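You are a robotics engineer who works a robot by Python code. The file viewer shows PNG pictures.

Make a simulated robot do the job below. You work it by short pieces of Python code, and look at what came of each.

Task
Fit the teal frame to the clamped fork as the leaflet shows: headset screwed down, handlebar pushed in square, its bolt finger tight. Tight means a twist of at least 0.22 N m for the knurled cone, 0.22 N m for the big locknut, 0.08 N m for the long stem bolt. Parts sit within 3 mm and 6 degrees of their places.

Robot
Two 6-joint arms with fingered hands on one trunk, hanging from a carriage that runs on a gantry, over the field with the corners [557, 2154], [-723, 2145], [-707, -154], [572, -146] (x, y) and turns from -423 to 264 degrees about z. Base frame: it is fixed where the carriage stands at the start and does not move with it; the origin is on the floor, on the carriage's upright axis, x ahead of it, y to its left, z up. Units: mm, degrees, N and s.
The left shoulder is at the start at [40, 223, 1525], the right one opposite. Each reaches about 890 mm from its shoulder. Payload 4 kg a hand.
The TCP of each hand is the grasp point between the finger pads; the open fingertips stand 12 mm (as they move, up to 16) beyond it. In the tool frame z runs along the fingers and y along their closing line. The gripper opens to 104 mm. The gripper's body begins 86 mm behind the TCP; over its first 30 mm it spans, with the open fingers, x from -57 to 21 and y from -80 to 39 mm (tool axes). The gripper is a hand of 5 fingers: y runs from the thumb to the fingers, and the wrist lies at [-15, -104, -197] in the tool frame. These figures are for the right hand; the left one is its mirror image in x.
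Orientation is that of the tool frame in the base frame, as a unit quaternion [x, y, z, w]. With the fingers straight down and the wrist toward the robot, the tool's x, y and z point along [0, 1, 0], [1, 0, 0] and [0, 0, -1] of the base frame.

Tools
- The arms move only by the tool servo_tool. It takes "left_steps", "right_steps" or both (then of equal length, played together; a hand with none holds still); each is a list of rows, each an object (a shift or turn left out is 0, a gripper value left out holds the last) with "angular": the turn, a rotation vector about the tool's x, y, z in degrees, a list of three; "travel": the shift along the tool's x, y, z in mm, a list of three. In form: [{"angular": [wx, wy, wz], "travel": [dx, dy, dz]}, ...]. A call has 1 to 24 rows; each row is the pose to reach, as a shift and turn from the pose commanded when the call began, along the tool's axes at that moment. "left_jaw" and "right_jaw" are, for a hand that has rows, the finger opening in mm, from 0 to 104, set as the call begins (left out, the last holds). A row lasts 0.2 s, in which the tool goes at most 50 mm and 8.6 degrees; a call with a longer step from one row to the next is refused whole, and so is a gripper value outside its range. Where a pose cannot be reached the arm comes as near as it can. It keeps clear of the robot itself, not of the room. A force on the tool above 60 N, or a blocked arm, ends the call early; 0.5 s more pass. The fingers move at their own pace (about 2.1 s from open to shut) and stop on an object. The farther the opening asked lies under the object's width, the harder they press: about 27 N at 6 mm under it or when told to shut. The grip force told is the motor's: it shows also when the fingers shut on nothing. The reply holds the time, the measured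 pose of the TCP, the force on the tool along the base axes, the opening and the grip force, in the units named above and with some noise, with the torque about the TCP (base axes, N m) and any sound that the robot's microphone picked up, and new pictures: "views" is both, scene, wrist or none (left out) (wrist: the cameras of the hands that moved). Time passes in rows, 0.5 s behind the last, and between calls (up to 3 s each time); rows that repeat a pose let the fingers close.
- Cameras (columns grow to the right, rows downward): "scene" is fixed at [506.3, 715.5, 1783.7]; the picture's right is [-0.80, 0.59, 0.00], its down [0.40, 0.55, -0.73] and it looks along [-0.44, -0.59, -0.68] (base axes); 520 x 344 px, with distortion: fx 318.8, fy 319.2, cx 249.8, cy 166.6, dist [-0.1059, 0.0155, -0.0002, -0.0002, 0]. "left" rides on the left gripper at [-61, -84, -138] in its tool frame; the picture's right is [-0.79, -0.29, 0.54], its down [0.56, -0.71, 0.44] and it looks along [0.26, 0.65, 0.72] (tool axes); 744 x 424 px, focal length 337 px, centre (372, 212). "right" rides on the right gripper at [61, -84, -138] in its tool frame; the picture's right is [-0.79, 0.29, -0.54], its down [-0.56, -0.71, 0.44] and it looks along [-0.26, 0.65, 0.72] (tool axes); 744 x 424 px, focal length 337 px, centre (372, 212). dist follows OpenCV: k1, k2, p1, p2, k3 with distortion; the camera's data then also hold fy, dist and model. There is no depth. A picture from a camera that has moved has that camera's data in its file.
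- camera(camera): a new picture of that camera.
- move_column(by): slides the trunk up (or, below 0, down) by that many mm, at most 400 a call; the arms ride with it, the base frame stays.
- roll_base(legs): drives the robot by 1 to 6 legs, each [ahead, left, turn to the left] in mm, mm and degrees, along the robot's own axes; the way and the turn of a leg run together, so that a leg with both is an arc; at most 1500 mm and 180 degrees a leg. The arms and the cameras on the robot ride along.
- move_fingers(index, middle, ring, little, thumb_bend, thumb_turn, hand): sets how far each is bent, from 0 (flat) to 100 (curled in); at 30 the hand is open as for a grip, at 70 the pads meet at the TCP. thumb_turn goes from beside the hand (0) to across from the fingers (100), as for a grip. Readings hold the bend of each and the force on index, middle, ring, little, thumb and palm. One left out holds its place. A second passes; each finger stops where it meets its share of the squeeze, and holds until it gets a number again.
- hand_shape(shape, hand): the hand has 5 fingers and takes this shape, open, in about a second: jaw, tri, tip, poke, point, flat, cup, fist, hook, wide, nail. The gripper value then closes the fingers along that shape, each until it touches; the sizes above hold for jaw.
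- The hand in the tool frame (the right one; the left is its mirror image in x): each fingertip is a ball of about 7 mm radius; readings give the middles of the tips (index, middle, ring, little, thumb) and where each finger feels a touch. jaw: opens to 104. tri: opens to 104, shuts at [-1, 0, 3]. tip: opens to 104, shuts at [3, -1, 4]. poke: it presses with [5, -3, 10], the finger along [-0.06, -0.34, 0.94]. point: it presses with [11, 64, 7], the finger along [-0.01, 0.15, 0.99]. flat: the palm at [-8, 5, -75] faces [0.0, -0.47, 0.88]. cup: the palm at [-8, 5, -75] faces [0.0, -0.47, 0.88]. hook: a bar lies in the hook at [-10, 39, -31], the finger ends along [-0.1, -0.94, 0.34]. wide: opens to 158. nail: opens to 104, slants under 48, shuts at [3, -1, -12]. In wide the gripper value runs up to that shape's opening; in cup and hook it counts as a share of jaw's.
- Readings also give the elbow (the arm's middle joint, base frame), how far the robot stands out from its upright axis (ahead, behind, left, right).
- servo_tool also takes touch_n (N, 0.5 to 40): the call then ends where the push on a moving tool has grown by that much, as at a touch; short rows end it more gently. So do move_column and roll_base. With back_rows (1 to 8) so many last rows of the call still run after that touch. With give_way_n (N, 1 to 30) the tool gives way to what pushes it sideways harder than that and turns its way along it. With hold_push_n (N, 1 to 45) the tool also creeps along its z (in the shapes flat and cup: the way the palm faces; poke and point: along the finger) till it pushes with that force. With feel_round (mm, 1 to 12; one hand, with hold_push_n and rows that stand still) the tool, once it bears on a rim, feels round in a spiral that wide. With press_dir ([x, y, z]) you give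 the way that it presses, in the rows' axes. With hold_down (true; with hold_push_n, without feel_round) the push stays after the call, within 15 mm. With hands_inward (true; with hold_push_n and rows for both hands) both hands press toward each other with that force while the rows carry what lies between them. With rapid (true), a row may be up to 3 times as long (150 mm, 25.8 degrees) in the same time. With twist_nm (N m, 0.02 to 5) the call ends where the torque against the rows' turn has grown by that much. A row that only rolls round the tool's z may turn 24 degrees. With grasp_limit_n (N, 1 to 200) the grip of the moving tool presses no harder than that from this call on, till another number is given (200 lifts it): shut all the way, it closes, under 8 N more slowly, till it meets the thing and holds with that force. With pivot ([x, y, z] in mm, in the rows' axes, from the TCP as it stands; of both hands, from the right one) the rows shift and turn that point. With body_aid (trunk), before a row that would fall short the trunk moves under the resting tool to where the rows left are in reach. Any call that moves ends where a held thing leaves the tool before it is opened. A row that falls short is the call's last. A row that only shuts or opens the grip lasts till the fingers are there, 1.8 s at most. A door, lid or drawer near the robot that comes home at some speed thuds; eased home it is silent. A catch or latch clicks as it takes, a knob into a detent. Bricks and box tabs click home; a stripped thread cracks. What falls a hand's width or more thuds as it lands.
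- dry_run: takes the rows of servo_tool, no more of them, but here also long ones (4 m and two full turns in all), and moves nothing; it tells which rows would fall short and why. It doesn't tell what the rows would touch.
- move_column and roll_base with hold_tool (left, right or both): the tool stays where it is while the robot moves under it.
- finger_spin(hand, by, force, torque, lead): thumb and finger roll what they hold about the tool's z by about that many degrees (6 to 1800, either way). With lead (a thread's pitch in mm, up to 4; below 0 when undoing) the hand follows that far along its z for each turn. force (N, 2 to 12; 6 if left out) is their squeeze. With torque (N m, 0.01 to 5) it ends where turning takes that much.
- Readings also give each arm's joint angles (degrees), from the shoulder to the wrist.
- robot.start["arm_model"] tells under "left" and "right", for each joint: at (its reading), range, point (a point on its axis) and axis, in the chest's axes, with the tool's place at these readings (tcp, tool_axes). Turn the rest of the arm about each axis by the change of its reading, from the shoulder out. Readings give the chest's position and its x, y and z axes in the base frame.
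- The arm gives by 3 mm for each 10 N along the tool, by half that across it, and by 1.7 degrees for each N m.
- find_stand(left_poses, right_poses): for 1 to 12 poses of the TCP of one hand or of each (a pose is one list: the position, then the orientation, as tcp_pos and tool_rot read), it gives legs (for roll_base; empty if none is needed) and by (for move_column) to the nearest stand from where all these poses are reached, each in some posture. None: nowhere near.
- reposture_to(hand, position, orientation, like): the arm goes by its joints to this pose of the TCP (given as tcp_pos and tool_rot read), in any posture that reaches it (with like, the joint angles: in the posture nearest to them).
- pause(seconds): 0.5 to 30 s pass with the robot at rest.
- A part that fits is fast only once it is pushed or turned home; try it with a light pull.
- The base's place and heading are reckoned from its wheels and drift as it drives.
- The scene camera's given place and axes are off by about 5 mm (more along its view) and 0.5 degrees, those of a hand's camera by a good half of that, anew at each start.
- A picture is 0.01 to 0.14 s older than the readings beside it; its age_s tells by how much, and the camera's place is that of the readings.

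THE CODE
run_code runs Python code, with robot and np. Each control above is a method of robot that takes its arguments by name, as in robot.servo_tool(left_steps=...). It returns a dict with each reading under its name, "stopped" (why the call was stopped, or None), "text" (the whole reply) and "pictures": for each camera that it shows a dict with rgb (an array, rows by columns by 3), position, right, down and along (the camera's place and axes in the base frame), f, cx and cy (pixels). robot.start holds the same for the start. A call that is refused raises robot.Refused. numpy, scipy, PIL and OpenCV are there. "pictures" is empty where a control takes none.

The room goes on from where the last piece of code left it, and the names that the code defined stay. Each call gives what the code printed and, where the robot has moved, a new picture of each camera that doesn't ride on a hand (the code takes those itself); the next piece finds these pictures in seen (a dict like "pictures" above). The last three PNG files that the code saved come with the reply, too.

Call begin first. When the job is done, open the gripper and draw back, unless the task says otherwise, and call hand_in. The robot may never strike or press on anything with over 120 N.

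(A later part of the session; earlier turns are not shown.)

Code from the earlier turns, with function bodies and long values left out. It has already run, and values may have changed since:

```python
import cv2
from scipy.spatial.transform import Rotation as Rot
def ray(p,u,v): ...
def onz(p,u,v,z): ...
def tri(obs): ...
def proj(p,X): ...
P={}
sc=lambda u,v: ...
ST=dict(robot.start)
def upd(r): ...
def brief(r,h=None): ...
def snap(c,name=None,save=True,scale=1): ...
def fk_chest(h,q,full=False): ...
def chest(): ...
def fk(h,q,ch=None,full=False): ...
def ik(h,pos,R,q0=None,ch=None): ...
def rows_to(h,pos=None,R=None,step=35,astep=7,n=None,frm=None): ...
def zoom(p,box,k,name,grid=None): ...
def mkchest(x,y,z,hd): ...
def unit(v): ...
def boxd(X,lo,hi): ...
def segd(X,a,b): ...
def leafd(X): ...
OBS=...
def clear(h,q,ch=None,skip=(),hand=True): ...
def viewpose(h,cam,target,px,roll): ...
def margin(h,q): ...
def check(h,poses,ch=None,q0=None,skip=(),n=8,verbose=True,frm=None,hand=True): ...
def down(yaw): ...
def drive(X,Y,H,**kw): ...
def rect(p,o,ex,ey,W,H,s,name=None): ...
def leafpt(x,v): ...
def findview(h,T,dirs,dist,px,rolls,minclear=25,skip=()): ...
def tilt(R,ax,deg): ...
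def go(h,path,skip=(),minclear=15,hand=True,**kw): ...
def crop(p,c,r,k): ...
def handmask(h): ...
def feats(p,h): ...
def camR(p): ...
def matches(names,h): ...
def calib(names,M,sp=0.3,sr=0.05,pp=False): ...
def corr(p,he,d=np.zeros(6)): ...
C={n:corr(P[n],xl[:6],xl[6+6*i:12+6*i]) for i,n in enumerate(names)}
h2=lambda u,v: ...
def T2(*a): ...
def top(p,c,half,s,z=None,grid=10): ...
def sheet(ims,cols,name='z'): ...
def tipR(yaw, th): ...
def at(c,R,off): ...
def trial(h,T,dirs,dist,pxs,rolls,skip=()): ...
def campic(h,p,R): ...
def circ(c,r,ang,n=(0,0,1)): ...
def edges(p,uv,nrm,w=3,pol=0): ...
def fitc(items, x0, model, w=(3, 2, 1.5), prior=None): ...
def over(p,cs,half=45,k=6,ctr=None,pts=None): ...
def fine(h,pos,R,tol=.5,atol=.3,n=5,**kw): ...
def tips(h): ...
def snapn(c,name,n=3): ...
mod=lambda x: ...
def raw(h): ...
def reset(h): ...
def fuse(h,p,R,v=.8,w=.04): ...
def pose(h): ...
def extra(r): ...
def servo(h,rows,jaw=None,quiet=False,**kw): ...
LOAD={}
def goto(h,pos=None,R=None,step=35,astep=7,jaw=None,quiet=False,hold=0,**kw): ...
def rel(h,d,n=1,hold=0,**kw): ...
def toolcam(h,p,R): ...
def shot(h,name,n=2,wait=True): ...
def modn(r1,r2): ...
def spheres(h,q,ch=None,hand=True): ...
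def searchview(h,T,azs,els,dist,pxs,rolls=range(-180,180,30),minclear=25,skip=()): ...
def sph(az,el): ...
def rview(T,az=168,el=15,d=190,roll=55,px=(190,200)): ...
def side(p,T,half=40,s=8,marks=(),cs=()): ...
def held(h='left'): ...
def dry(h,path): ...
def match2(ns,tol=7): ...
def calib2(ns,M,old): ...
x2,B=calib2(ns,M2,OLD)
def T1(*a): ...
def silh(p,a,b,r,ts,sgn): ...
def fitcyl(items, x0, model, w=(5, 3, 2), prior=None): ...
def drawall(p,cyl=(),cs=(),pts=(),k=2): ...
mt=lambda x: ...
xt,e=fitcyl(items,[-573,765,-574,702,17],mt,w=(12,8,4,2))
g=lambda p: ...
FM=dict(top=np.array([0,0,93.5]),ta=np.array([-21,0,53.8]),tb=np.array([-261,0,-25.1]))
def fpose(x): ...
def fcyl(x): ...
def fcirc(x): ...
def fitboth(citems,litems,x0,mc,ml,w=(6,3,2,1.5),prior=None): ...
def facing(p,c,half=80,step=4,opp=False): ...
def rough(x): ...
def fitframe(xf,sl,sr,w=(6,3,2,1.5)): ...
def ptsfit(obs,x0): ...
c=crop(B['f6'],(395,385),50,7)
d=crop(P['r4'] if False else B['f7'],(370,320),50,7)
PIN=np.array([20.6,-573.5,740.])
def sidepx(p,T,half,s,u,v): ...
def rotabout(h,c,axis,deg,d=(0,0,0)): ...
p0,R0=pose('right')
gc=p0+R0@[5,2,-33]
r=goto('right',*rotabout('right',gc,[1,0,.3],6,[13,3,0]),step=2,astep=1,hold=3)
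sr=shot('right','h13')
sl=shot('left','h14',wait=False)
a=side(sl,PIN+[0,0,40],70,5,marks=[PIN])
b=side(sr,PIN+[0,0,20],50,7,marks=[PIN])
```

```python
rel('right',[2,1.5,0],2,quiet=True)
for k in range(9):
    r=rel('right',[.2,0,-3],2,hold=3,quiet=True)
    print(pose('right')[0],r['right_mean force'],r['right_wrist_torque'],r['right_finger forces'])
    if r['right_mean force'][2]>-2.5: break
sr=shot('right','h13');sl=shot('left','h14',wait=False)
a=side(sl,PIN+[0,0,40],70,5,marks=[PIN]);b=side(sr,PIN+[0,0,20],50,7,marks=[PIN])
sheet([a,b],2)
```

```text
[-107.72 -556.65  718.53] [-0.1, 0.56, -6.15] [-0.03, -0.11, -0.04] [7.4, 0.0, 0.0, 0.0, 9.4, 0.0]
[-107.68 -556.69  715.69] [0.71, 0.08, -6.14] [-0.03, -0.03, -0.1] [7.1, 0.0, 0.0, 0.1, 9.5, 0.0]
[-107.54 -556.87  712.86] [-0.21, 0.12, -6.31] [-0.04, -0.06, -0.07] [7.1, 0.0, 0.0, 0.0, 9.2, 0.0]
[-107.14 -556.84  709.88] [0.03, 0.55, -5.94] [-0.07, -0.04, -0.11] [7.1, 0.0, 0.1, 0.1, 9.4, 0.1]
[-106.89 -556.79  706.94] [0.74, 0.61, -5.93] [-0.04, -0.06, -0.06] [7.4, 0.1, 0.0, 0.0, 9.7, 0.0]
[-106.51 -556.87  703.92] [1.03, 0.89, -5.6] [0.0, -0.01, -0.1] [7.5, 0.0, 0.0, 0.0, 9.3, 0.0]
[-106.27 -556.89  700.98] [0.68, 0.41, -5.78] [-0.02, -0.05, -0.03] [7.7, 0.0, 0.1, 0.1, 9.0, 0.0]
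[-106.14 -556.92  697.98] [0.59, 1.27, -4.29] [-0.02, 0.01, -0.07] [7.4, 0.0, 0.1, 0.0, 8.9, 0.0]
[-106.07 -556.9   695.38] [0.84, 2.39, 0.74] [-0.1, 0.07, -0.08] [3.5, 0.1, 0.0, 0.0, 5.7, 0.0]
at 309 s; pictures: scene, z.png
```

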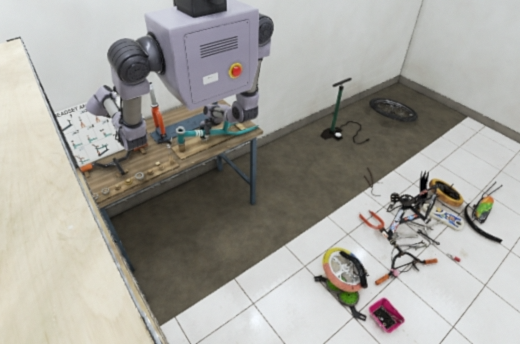

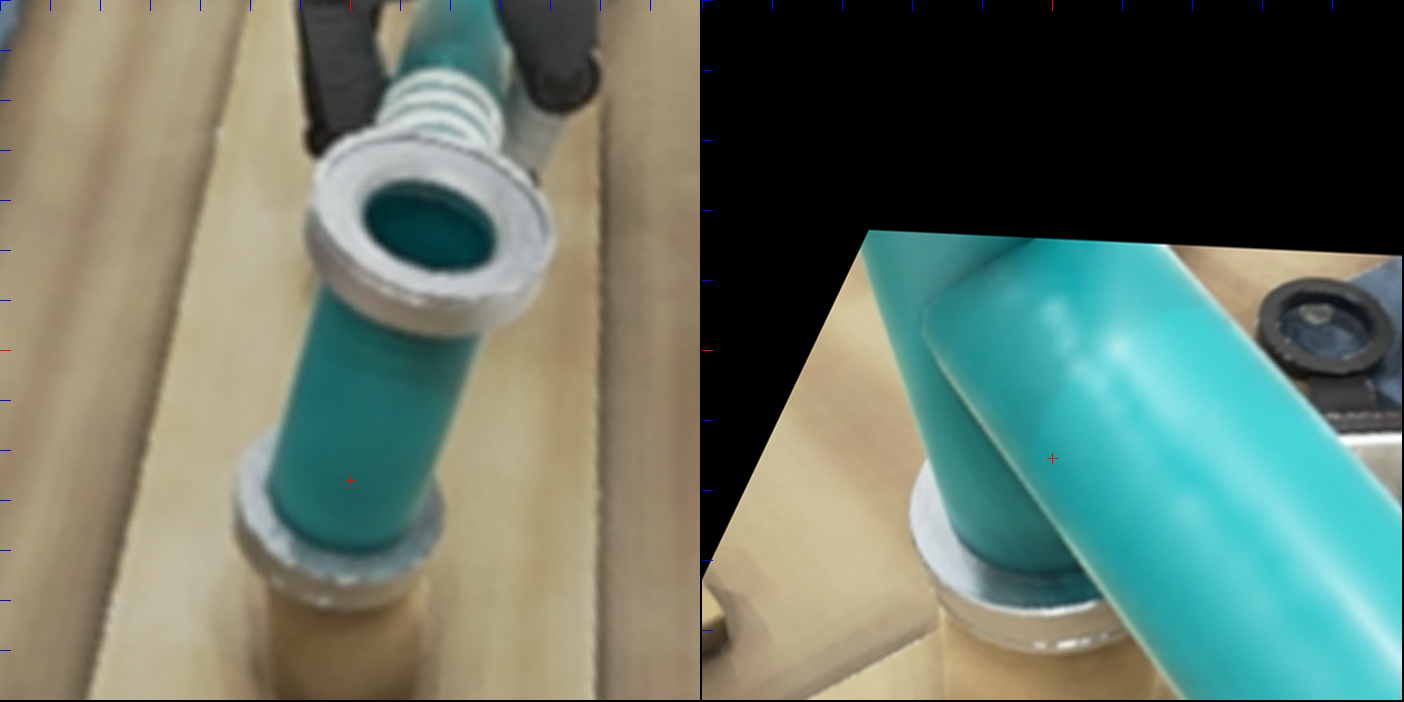

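```python
r=servo('right',[{}]*8,jaw=64);LOAD['right']=0
p0,R0=pose('right')
r=goto('right',p0-R0[:,2]*110+[20,0,0],R0,step=8,touch_n=3)
go('right',[([-300,-545,890],down(-90))],step=20,astep=4,minclear=20);shot('right','i1')
go('right',[([-200,-500,880],down(-70))],step=25,astep=5);shot('right','i2')
sheet([C['i1']['rgb'],C['i2']['rgb']],2)
```

```text
t 313.9 stopped: None
  right [-106.2, -556.8, 697.3] [0.986, 0.012, 0.156, -0.053] F [-0.1, -0.7, 0.2] T [0.0, -0.01, 0.0] gap 65.5 gf 0.1 ff [0.1, 0.0, 0.1, 0.1, 0.0, 0.1] J [0.5, -3.8, 0.0, 67.5, 20.1, -38.0, -8.6]
   est [-106.02 -556.76  695.44]
t 318.5 stopped: None
  right [-121.1, -569.9, 799.5] [0.986, 0.012, 0.156, -0.052] F [-0.4, -1.0, 0.5] T [0.02, -0.03, 0.0] gap 65.5 gf 0.1 ff [0.1, 0.0, 0.1, 0.0, 0.0, 0.0] J [-3.8, -3.0, 0.0, 91.3, 15.6, -56.7, -1.1]
   est [-120.25 -568.99  799.47]
check right err 0.0 margin 23 dq 6 clear (-1, 'frame', 'f0') q [-14.  21.   0. 111.  15. -59.   9.]
Traceback (most recent call last):
  File "code82", line 5, in <module>
    go('right',[([-300,-545,890],down(-90))],step=20,astep=4,minclear=20);shot('right','i1')
    ~~^^^^^^^^^^^^^^^^^^^^^^^^^^^^^^^^^^^^^^^^^^^^^^^^^^^^^^^^^^^^^^^^^^^
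  File "code16", line 6, in go
    if e>1.5 or w[0]<minclear: raise RuntimeError('path not ok')
                               ^^^^^^^^^^^^^^^^^^^^^^^^^^^^^^^^^
RuntimeError: path not ok
at 319 s; pictures: scene
```

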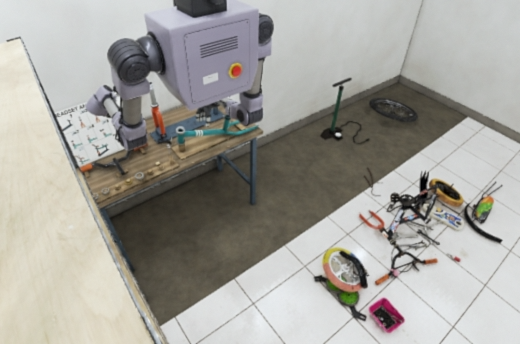

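```python
OBS['frame']=lambda X:np.minimum(np.minimum(segd(X,[21,-574,700],[21,-560,800])-24,segd(X,[0,-565,775],[-400,-550,690])-16),segd(X,[-243,-555,700],[-257,-535,800])-20)
go('right',[([-150,-560,890],down(-90)),([-310,-540,890],down(-90))],step=20,astep=4,minclear=20);shot('right','i1')
go('right',[([-200,-500,880],down(-70))],step=25,astep=5);shot('right','i2')
sheet([C['i1']['rgb'],C['i2']['rgb']],2)
```

```text
check right err 0.0 margin 11 dq 13 clear (65, 'frame', 'f4') q [-16.  23.   0. 111.  16. -57.  10.]
   >> ["right hand out of reach, approached as far as the arm can: row 5 (row 5: the arm would meet the robot's body; short by 9.0 mm and 2.0 degrees)"]
   >> ["right hand out of reach, approached as far as the arm can: row 1 (row 1: the arm would meet the robot's body; short by 9.0 mm and 2.0 degrees)"]
   >> ["right hand out of reach, approached as far as the arm can: row 1 (row 1: the arm would meet the robot's body; short by 7.0 mm and 1.0 degrees)"]
t 323.2 stopped: None
  right [-311.6, -539.1, 891.2] [1.0, -0.003, 0.001, 0.0] F [0.0, -0.4, 0.1] T [-0.02, 0.0, 0.02] gap 65.5 gf 0.0 ff [0.1, 0.1, 0.0, 0.0, 0.0, 0.0] J [-15.9, 23.7, 0.0, 111.6, 16.5, -57.6, 10.9]
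check right err 0.0 margin 25 dq 15 clear (57, 'frame', 'f1') q [-19.   7.   0. 119.  18. -64. -18.]
t 325.1 stopped: None
  right [-201.3, -498.4, 883.5] [0.985, 0.173, -0.003, -0.001] F [-0.7, 0.4, 0.0] T [0.02, -0.03, -0.05] gap 65.5 gf 0.0 ff [0.0, 0.0, 0.0, 0.1, 0.0, 0.0] J [-19.3, 7.5, 0.0, 119.4, 17.3, -64.5, -17.3]
at 326 s; pictures: scene, z.png
```

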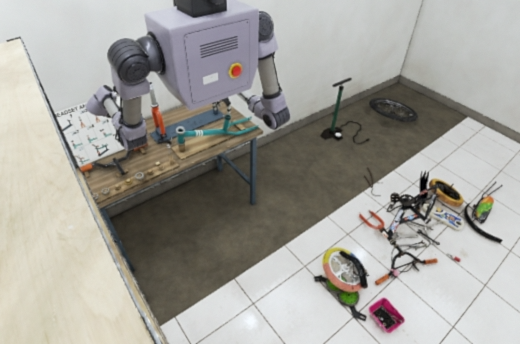

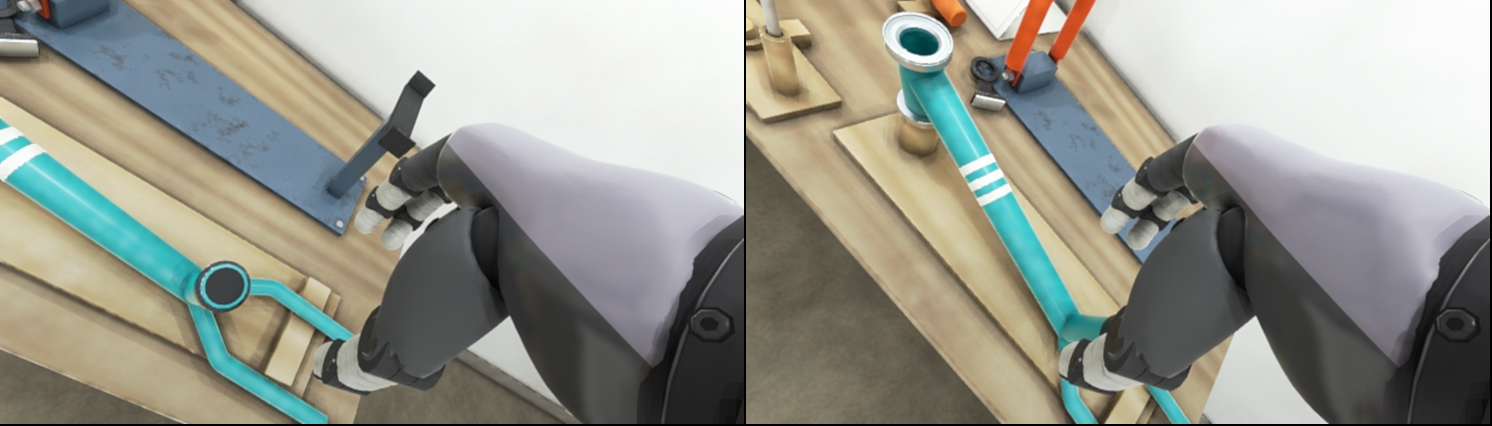

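```python
r=upd(robot.hand_shape(shape='fist',hand='right'))
go('right',[([-230,-410,800],down(-80)),([-220,-410,700],down(-80))],step=20,astep=4,minclear=15);shot('right','i3')
go('right',[([-230,-410,860],down(-80)),([-230,-560,900],down(-85)),([-230,-650,850],tilt(down(-85),'x',12))],step=20,astep=4,minclear=15);shot('right','i4')
sl=shot('left','i5',wait=False)
xf,e=ptsfit([(C['i1'],[-277.9,.8,87.8],(225,285)),(C['i1'],[-318,40.5,-31],(216,364)),(C['i1'],[-318,-40.5,-31],(268,287)),(C['i2'],[0,0,93.5],(172,38)),(C['i2'],[-101,0,27.5],(239,177)),(sl,[0,0,93.5],sidepx(C['h14'],PIN+[0,0,40],70,5,430,210)),(sl,[0,0,9],sidepx(C['h14'],PIN+[0,0,40],70,5,340,505))],[21,-574,723,-11,-2,-4]);print(xf,e)
sheet([drawall(C[n],fcyl(xf),fcirc(xf),k=1) for n in('i1','i2','i3','i4')],2)
```

```text
check right err 0.0 margin 27 dq 12 clear (53, 'bench', 'f4') q [-25.   5.   0.  88.  18. -27. -19.]
t 330.7 stopped: None
  right [-219.7, -410.5, 701.4] [0.996, 0.086, 0.001, 0.0] F [-0.6, 0.2, 0.8] T [0.01, 0.01, -0.04] gap 0.1 gf 0.0 ff [0.0, 0.0, 0.0, 0.0, 0.1, 0.0] J [-25.3, 4.6, 0.0, 88.3, 17.6, -27.0, -19.2]
check right err 0.0 margin 21 dq 17 clear (35, 'rest', 'f3') q [ 13.   4.   0.  82.   6. -70.  -5.]
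t 337.1 stopped: None
  right [-231.7, -653.0, 850.4] [0.993, 0.043, -0.003, -0.106] F [-0.1, -0.6, -0.2] T [-0.01, -0.02, 0.0] gap 0.1 gf 0.0 ff [0.0, 0.0, 0.0, 0.1, 0.0, 0.0] J [13.5, 4.3, 0.0, 81.1, 6.7, -69.8, -5.5]
[  21.12 -574.91  724.79  -10.47   -1.47   -5.05] [-1.2 -0.3 -1.2 -1.4  1.4  0.1  2.  -1.8  0.7  3.1  0.6  1.6  2.2 -0.1]
at 338 s; pictures: scene, z.png
```

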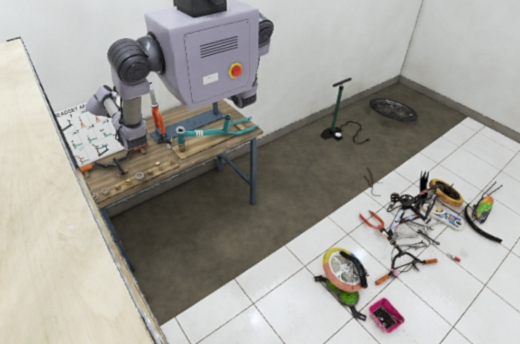

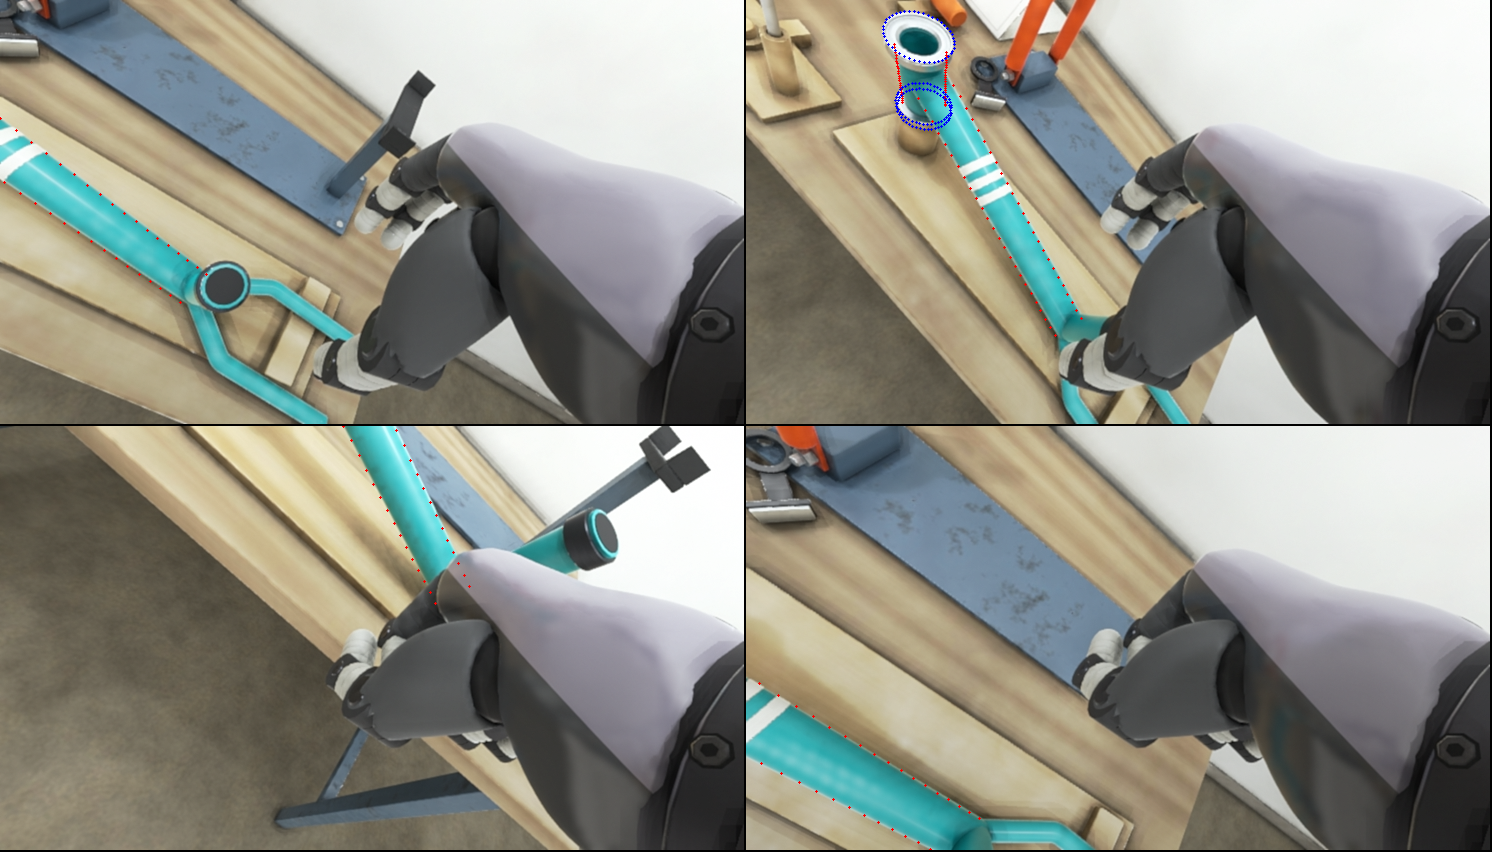

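```python
def silh(p,a,b,r,ts,sgn):
    a=np.array(a,float);b=np.array(b,float);ts=np.array(ts,float);X=a+ts[:,None]*(b-a);u=unit(b-a)
    r=(np.full(len(ts),r) if np.isscalar(r) else r[0]+(r[1]-r[0])*ts)[:,None]
    v=X-p['position'];v-=np.outer(v@u,u);D=np.linalg.norm(v,axis=1)[:,None];v/=D
    n=np.cross(u,v)*sgn;s=r/D
    return X+r*(n*np.sqrt(1-s*s)-v*s)
o,R=fpose(xf);a=o+R@FM['ta'];b=o+R@FM['tb']
items=[]
for n,t0,t1 in (('i1',.4,.92),('i2',.2,.88),('i3',.58,.85),('i4',.5,.88)):
    for sg in(1,-1): items.append((C[n],0,np.linspace(t0,t1,30),sg))
mt2=lambda x:[([a[0],x[0],x[1]],[b[0],x[2],x[3]],(x[4],x[5]))]
x,e=fitcyl(items,[a[1],a[2],b[1],b[2],16,14],mt2,w=(6,4,2));print(a,b,x,e)
TA2,TB2=np.array(mt2(x)[0][0]),np.array(mt2(x)[0][1]);print('in frame axes',R.T@(TA2-o),R.T@(TB2-o))
items=[]
for n,t0,t1 in (('f3',.45,.9),('f5',.15,.9),('f6',.2,.85),('f7',.3,.9),('f8',.15,.7)):
    for sg in(1,-1): items.append((B[n],0,np.linspace(t0,t1,30),sg))
for n,t0,t1 in (('h1',.15,.55),('h2',.15,.5)):
    for sg in(1,-1): items.append((C[n],0,np.linspace(t0,t1,30),sg))
x0_,e=fitcyl(items,[*xt[:4],16,14],lambda x:[([0,x[0],x[1]],[-240,x[2],x[3]],(x[4],x[5]))],w=(6,4,2));print(x0_,e)
sheet([drawall(C[n],mt2(x),k=1) for n in('i1','i2','i3','i4')],2)
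```

```text
[  -0.28 -563.2   777.14] [-238.56 -556.56  693.43] [-562.13  776.98 -557.88  694.81   15.36   15.16] 0.22256232835423018
in frame axes [-21.1    1.08  53.84] [-260.85   -1.55  -23.98]
[-573.19  772.69 -574.11  697.37   15.34   15.11] 0.2657527533578417
at 338 s; pictures: z.png
```

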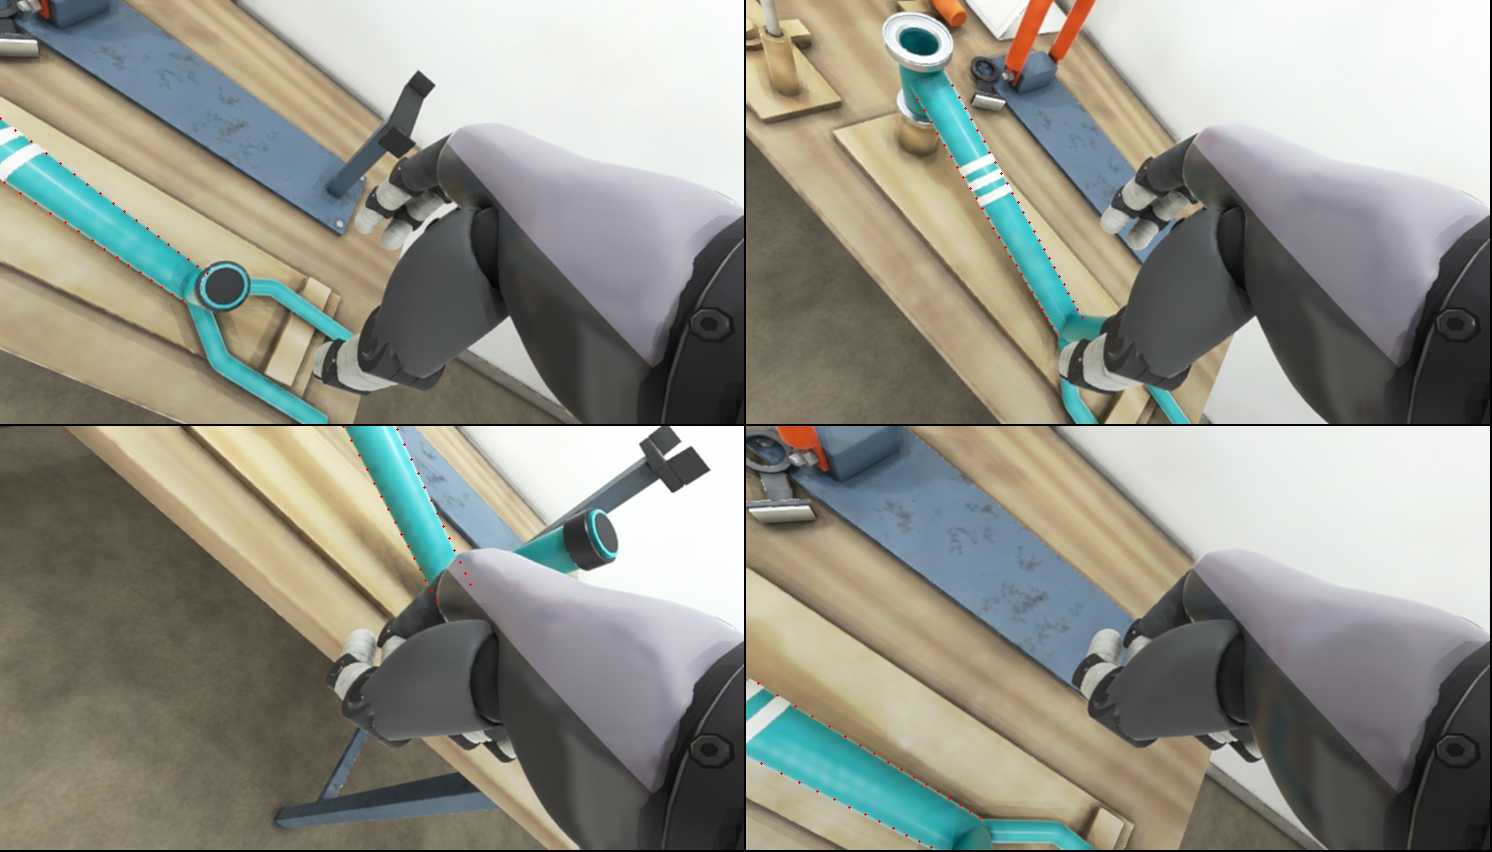

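```python
FM['ta']=np.array([-21,0,52.7]);FM['tb']=np.array([-261,0,-23.8])
o,Rf=fpose(xf)
RgF=tilt(down(-90),'y',16)
print(RgF)
Rg2=Rf@RgF
GP2=TA2+(TB2-TA2)*(172-21)/240-Rg2[:,2]*.5
r=upd(robot.hand_shape(shape='tri',hand='right'))
path=[([-230,-600,890],down(-88)),(GP2-Rg2[:,2]*130+[15,0,0],Rg2),(GP2-Rg2[:,2]*45,Rg2),(GP2,Rg2)]
print(GP2,dry('right',path));check('right',path,skip=('frame',))
OBS['frame']=lambda X:np.minimum(np.minimum(segd(X,[21,-574,700],[21,-560,800])-24,segd(X,TA2,TB2)-16),segd(X,o+Rf@[-264,0,-20],o+Rf@[-277,0,72])-18)
print(o+Rf@[-277.9,0,87.8])
go('right',path[:2],jaw=56,step=20,astep=4)
goto('right',*path[2],step=8,touch_n=3)
s=shot('right','j1');print(ST['right_fingertips'])
sheet([drawall(s,[(TA2,TB2,15.2)],fcirc(xf),s['tips'][[0,1,4]])],1)
```

```text
[[ 0.96  0.    0.28]
 [ 0.   -1.    0.  ]
 [ 0.28  0.   -0.96]]
[-150.34 -559.36  725.75] every row is in reach
right fingertips at the last pose, as now bent (base frame): [[-144.0, -616.0, 737.0], [-164.0, -617.0, 730.0], [-191.0, -541.0, 770.0], [-207.0, -536.0, 771.0], [-144.0, -503.0, 715.0]]
check right err 0.0 margin 22 dq 14 clear (38, 'bench', 'f4') q [ -9.  -1.   0.  77.  27. -21. -11.]
[-256.41 -534.39  803.98]
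check right err 0.0 margin 25 dq 14 clear (59, 'rest', 'f1') q [-20.   2.   0. 108.  17. -39.   4.]
t 341.9 stopped: None
  right [-171.6, -533.9, 848.1] [0.983, -0.034, 0.148, 0.099] F [-0.3, 0.5, -0.9] T [-0.03, 0.02, -0.03] gap 54.7 gf 0.1 ff [0.0, 0.0, 0.0, 0.0, 0.0, 0.0] J [-20.4, 2.4, 0.0, 108.2, 16.5, -38.8, 4.0]
t 345.6 stopped: None
  right [-163.3, -550.3, 767.4] [0.984, -0.028, 0.149, 0.098] F [0.6, -0.7, 0.2] T [0.01, -0.01, -0.01] gap 54.7 gf 0.1 ff [0.1, 0.0, 0.0, 0.0, 0.0, 0.0] J [-13.7, 1.0, 0.0, 89.1, 22.9, -27.5, -5.3]
   est [-163.18 -550.32  767.72]
[[8.6, 35.2, 4.4], [-9.6, 34.7, 3.5], [-26.7, -7.5, -55.6], [-41.6, -9.3, -61.4], [-0.6, -35.6, 2.7]]
at 346 s; pictures: scene, z.png
```

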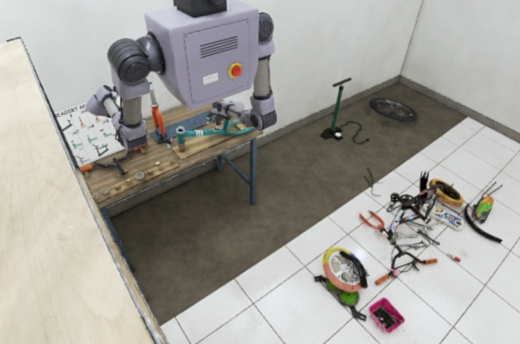

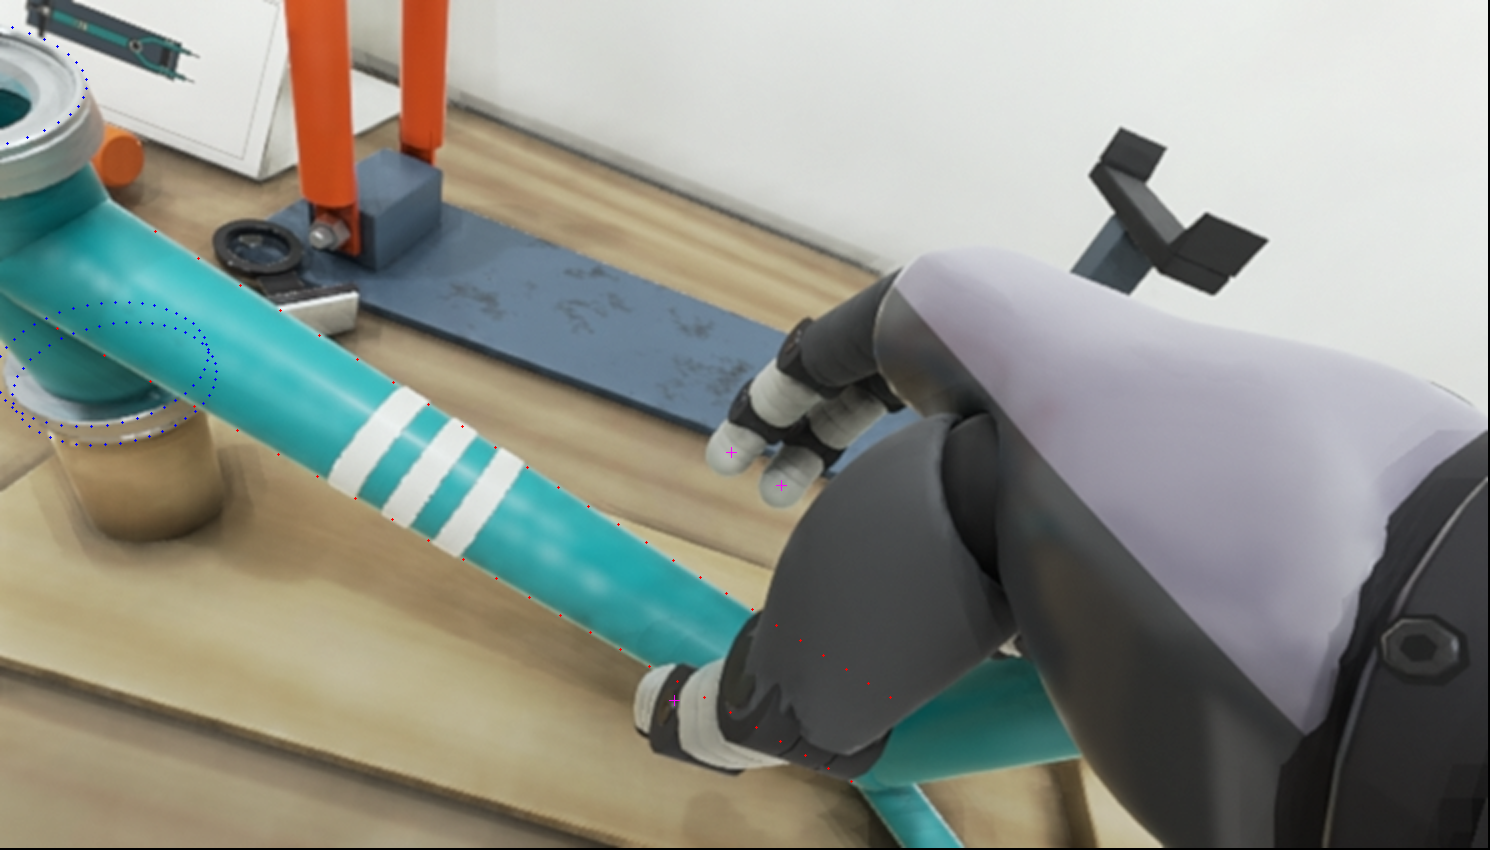

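```python
r=goto('right',GP2,Rg2,step=5,touch_n=2.5)
if not r['stopped']:
    s0=shot('right','j2')
    r=servo('right',[{}]*8,jaw=0,grasp_limit_n=8)
    print(r['right_fingertips'],r.get('right_touch'),r.get('right_mean force'))
    s=shot('right','j3')
    sheet([drawall(s0,[(TA2,TB2,15.2)],k=1),drawall(s,[(TA2,TB2,15.2)],k=1)],2)
```

```text
t 348.4 stopped: None
  right [-149.6, -559.7, 726.0] [0.984, -0.032, 0.147, 0.097] F [0.0, -0.9, -0.5] T [-0.02, -0.03, 0.0] gap 54.7 gf 0.0 ff [0.0, 0.0, 0.0, 0.1, 0.0, 0.0] J [-8.8, -0.7, 0.0, 77.3, 26.2, -21.1, -10.9]
   est [-150.1  -559.47  725.83]
t 351.7 stopped: None
  right [-149.2, -559.4, 724.5] [0.984, -0.032, 0.147, 0.097] F [1.0, -1.4, 0.8] T [0.03, 0.01, 0.0] gap 26.4 gf 7.8 ff [4.7, 3.5, 0.1, 0.0, 6.6, 0.1] J [-8.8, -0.7, 0.0, 77.2, 26.2, -21.1, -10.9]
   est [-150.05 -559.41  725.31]
[[7.2, 19.3, 4.6], [-9.9, 19.7, 3.9], [-26.7, -5.5, -63.4], [-42.4, -8.0, -68.7], [-0.4, -21.7, 3.0]] [[7.4, 15.1, 3.5], [-10.4, 14.3, 2.5], None, None, [-0.3, -16.3, 2.4]] [0.14, -0.87, -0.02]
at 352 s; pictures: scene, z.png
```

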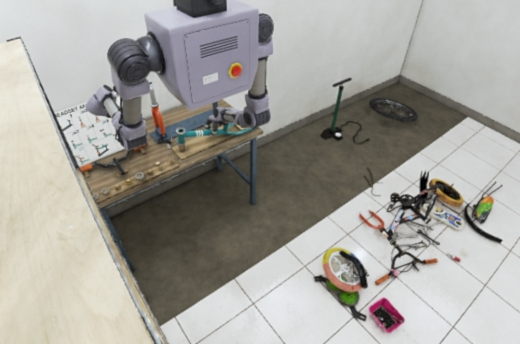

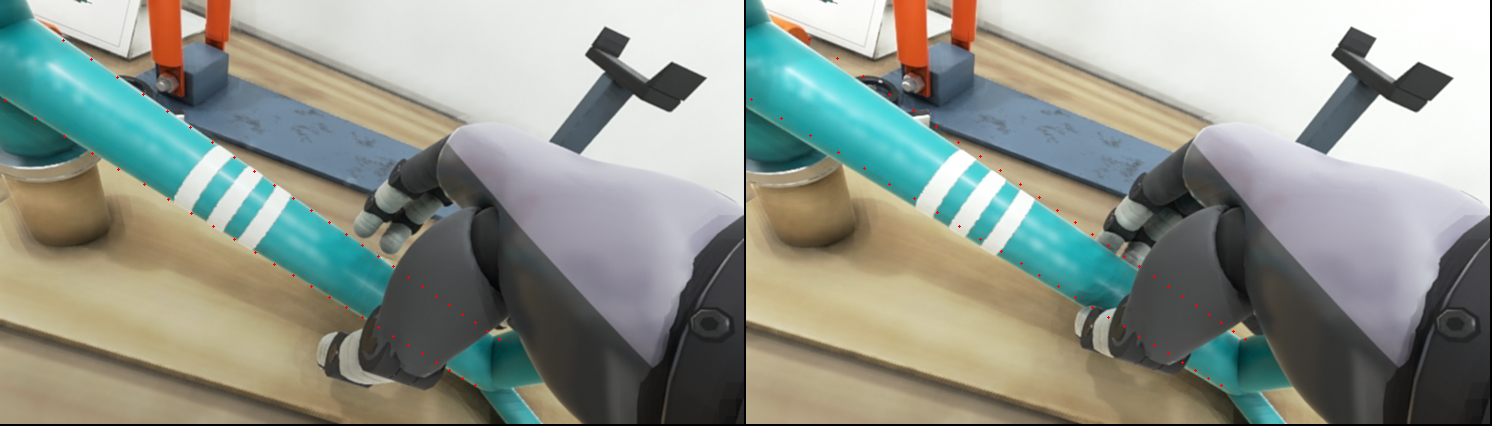

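```python
r=servo('right',[{}]*6,jaw=0,grasp_limit_n=200)
print(r['right_fingertips'],r.get('right_touch'),r.get('right_mean force'))
LOAD['right']=8
ims=[shot('right','j4')['rgb']]
up=Rf[:,2]*.5+np.array([0,0,.5])
for k in range(4):
    r=rel('right',up*8,4,hold=3,quiet=True)
    print(r['right_mean force'],r['right_wrist_torque'],r['right_finger forces'],r['right_finger_gap'],r.get('right_touch'))
    if k in(1,3): ims.append(shot('right','j5')['rgb'])
ims.append(shot('left','j6',wait=False)['rgb'])
sheet(ims,2)
```

```text
t 353.5 stopped: None
  right [-148.9, -559.0, 724.4] [0.984, -0.032, 0.147, 0.097] F [-0.2, -1.6, -0.2] T [0.0, -0.05, 0.0] gap 21.8 gf 26.7 ff [13.6, 12.5, 0.0, 0.0, 25.3, 0.0] J [-8.8, -0.7, 0.0, 77.2, 26.2, -21.1, -10.8]
   est [-149.99 -559.48  724.97]
[[6.5, 19.7, 4.0], [-9.9, 19.7, 3.9], [-26.7, -4.5, -65.4], [-42.9, -7.7, -70.9], [-1.3, -19.6, 2.2]] [[7.4, 15.1, 4.2], [-10.4, 15.0, 2.3], None, None, [-1.5, -16.2, 1.9]] [0.36, -1.27, -0.25]
[0.11, 0.16, -7.49] [0.01, -0.05, -0.03] [13.2, 11.3, 0.1, 0.0, 26.0, 0.0] 20.9 [[7.0, 14.2, 4.6], [-9.9, 14.5, 3.3], None, None, [0.2, -15.9, 2.6]]
[-0.02, -0.27, -7.29] [-0.01, -0.03, 0.04] [13.3, 11.1, 0.0, 0.0, 25.7, 0.1] 20.9 [[7.6, 15.0, 3.7], [-10.6, 14.9, 4.0], None, None, [-0.1, -16.3, 2.8]]
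[-0.1, 0.05, -7.89] [0.02, -0.08, -0.06] [13.3, 10.9, 0.1, 0.0, 25.7, 0.1] 20.9 [[7.3, 15.0, 3.6], [-10.0, 15.1, 3.9], None, None, [0.3, -16.2, 3.2]]
[-0.35, 0.35, -7.69] [-0.01, -0.07, -0.04] [13.4, 10.8, 0.0, 0.0, 25.7, 0.0] 20.8 [[7.0, 14.6, 4.2], [-10.5, 15.4, 4.0], None, None, [0.2, -15.7, 3.3]]
at 361 s; pictures: scene, z.png
```

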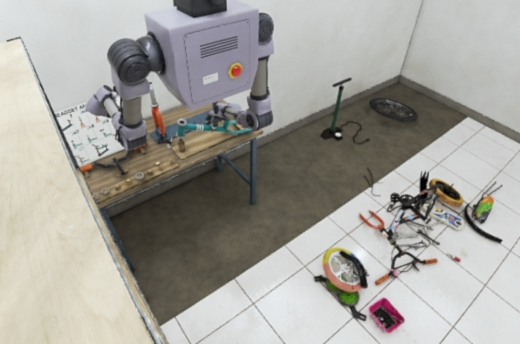

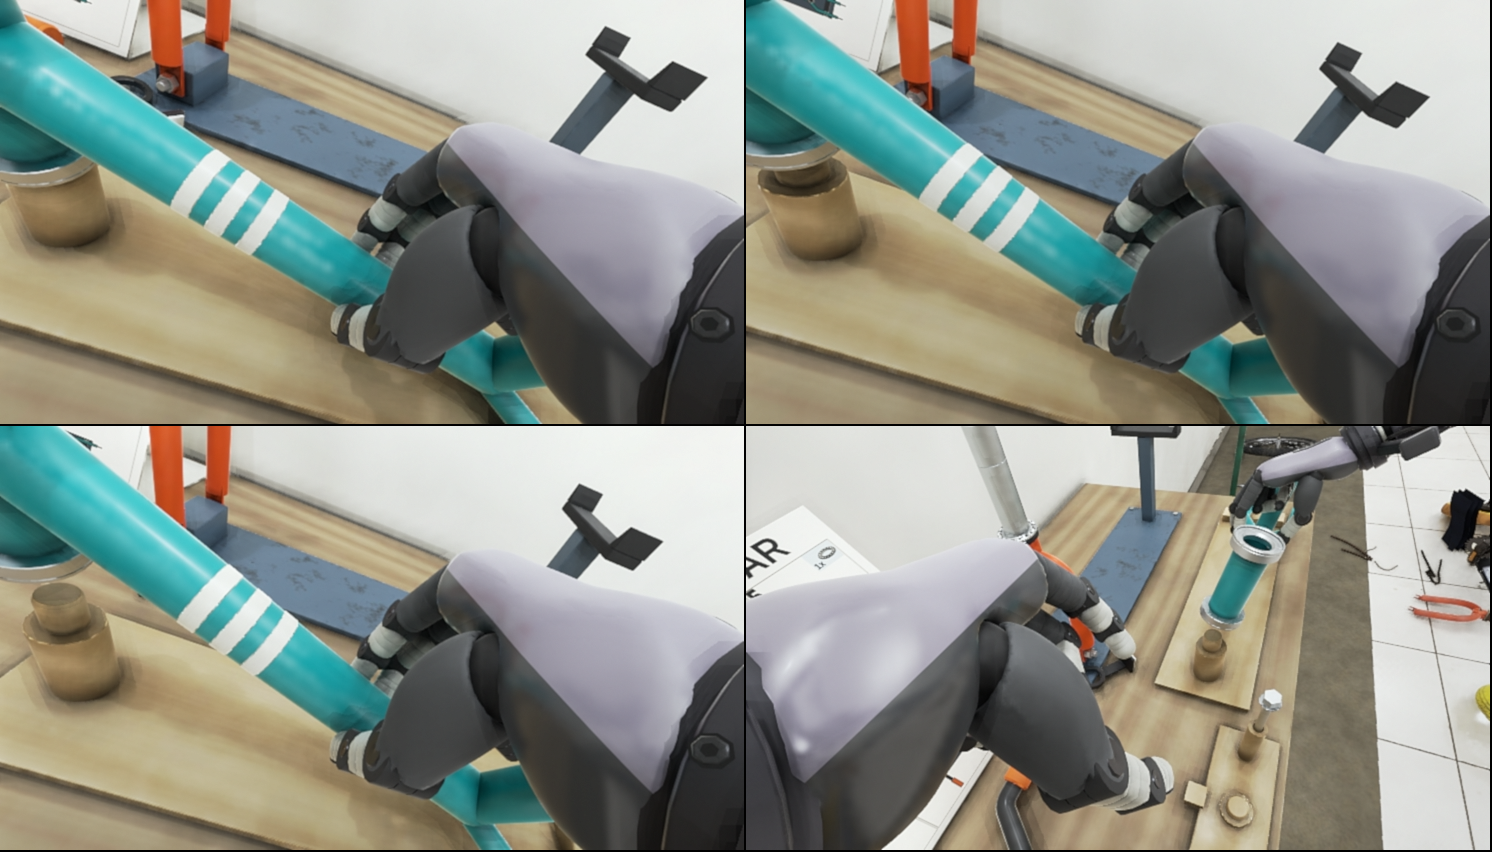

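```python
def stripe(p):
    im=p['rgb'].astype(float);m=(im.min(2)>185)&(np.ptp(im,axis=2)<22);m[:,330:]=0;m[:110]=0;m[300:]=0;m[:,120:130]=m[:,120:130]
    n,lab,st,ce=cv2.connectedComponentsWithStats(m.astype(np.uint8));i=[k for k in range(1,n) if 350<st[k,4]<2500 and ce[k,0]>140];return ce[i].round(2).tolist()
print(stripe(C['j4']),stripe(C['j5']))
for k in range(3):
    upd(robot.pause(seconds=1.5));s=shot('right','j7',wait=False);print(ST['clock'],stripe(s),ST['right_wrist_torque'],ST['right_mean force'])
```

```text
[[198.89, 179.98], [232.11, 201.69], [264.42, 220.72]] [[209.52, 170.77], [242.03, 195.52], [271.61, 218.76]]
362.5 [[209.11, 171.17], [241.7, 195.91], [271.62, 218.78]] [0.06, -0.09, -0.04] [0.37, -0.08, -7.47]
364.0 [[210.29, 169.82], [243.01, 194.44], [272.25, 218.15]] [0.03, -0.08, -0.05] [0.47, 0.15, -7.41]
365.5 [[209.19, 171.11], [241.88, 195.71], [271.6, 218.81]] [0.01, -0.06, -0.07] [0.31, -0.01, -7.48]
at 366 s; pictures: scene
```

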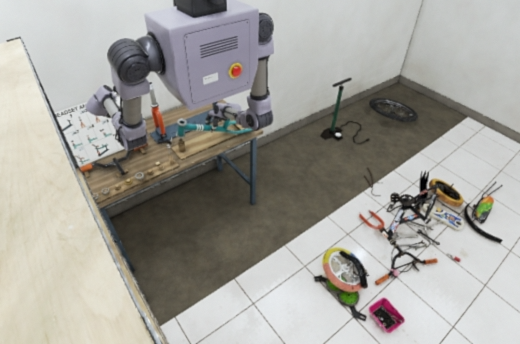

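```python
def smooth(h,pos=None,R=None,n=20,hold=3,**kw):
    p0,R0=pose(h);pos=p0 if pos is None else np.array(pos,float);R=R0 if R is None else R
    d=R0.T@(pos-p0);w=np.degrees(Rot.from_matrix(R0.T@R).as_rotvec())
    rows=[]
    for k in range(1,n+1):
        t=k/n;s=t*t*(3-2*t);rows.append({'travel':(d*s).tolist(),'angular':(w*s).tolist()})
    return servo(h,rows+rows[-1:]*hold,**kw)
p0,R0=pose('right')
Rnow=Rf@Rot.from_euler('y',-4.5,degrees=True).as_matrix()
Rt=Rot.from_euler('z',.4,degrees=True).as_matrix()@Rnow.T@R0
path=[(p0+[0,0,60],R0),(p0+[0,-25,150],Rt)]
print(dry('right',path))
smooth('right',*path[0],n=12,quiet=True)
r=smooth('right',*path[1])
go('left',[([250,-600,960],tilt(down(-135),'y',-30))],step=20,astep=4)
upd(robot.pause(seconds=2))
sr=shot('right','k1',n=1);sl=shot('left','k2',n=1,wait=False);print(stripe(sr))
sheet([sr['rgb'],sl['rgb']],2)
```

```text
every row is in reach
right fingertips at the last pose, as now bent (base frame): [[-143.0, -600.0, 905.0], [-160.0, -600.0, 902.0], [-190.0, -577.0, 967.0], [-207.0, -575.0, 969.0], [-150.0, -560.0, 905.0]]
t 373.4 stopped: None
  right [-150.9, -580.8, 909.3] [0.995, 0.001, 0.1, -0.003] F [0.5, 0.4, -7.2] T [-0.01, -0.02, -0.01] gap 20.0 gf 27.3 ff [14.5, 9.5, 0.0, 0.1, 22.9, 0.1] J [-5.5, -3.6, 0.0, 111.3, 6.9, -69.0, 2.2]
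   est [-150.31 -580.65  907.56]
check left err 0.0 margin 19 dq 6 clear (94, 'shelf', 'upper') q [ 16.  12.   0.  95.  58. -96. -23.]
t 374.6 stopped: None
  left [250.3, -601.1, 958.7] [0.893, -0.369, -0.238, -0.098] F [0.4, 0.1, -0.5] T [0.0, -0.02, 0.0] gap 58.2 gf 0.1 ff [0.0, 0.0, 0.0, 0.1, 0.0, 0.1] J [15.5, 11.9, 0.0, 94.9, 57.3, -95.5, -23.3]
[[148.99, 115.89], [300.19, 163.56], [308.39, 201.2], [315.68, 232.07]]
at 377 s; pictures: scene, z.png
```

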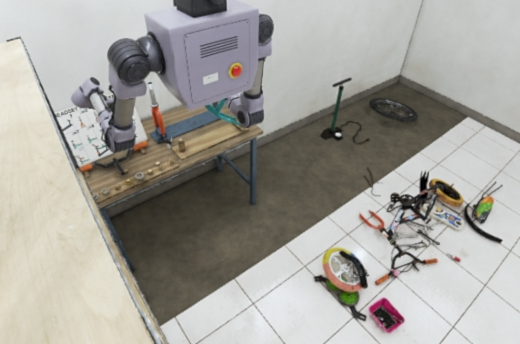

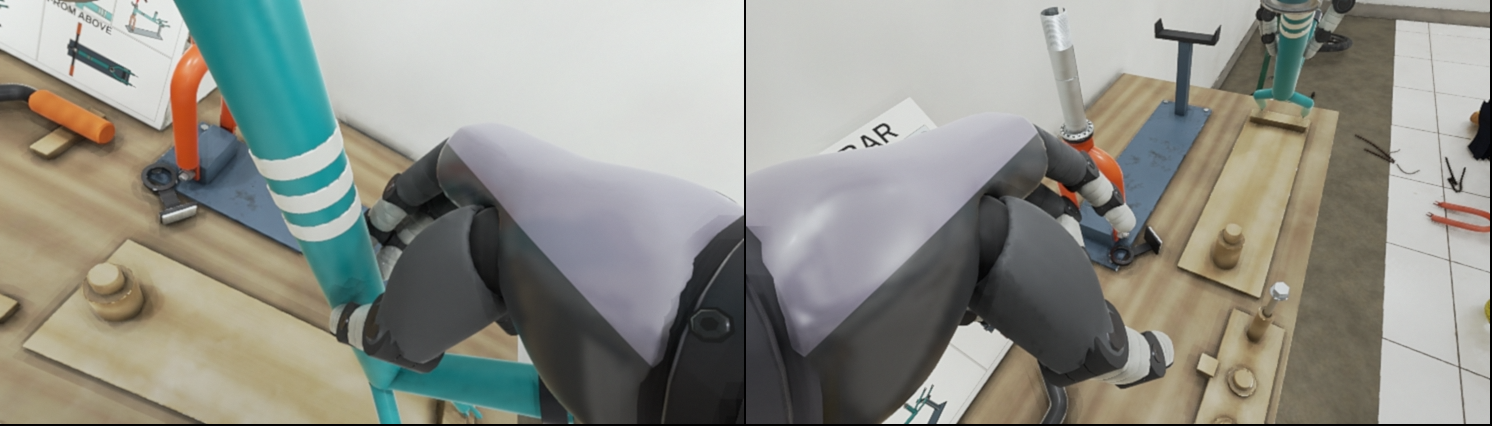

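```python
r=upd(robot.pause(seconds=3));print(r['right_mean force'],r['right_wrist_torque'],r['right_touch'])
zoom(sl,(470,0,630,150),7,'z',20);zoom(sr,(240,100,640,424),3,'z2',40)
```

```text
[0.19, -0.14, -6.79] [-0.12, 0.0, 0.05] [[7.6, 14.9, 3.7], [-8.0, 13.3, 6.9], None, None, [0.2, -16.4, 4.2]]
at 380 s; pictures: scene, z.png, z2.png
```

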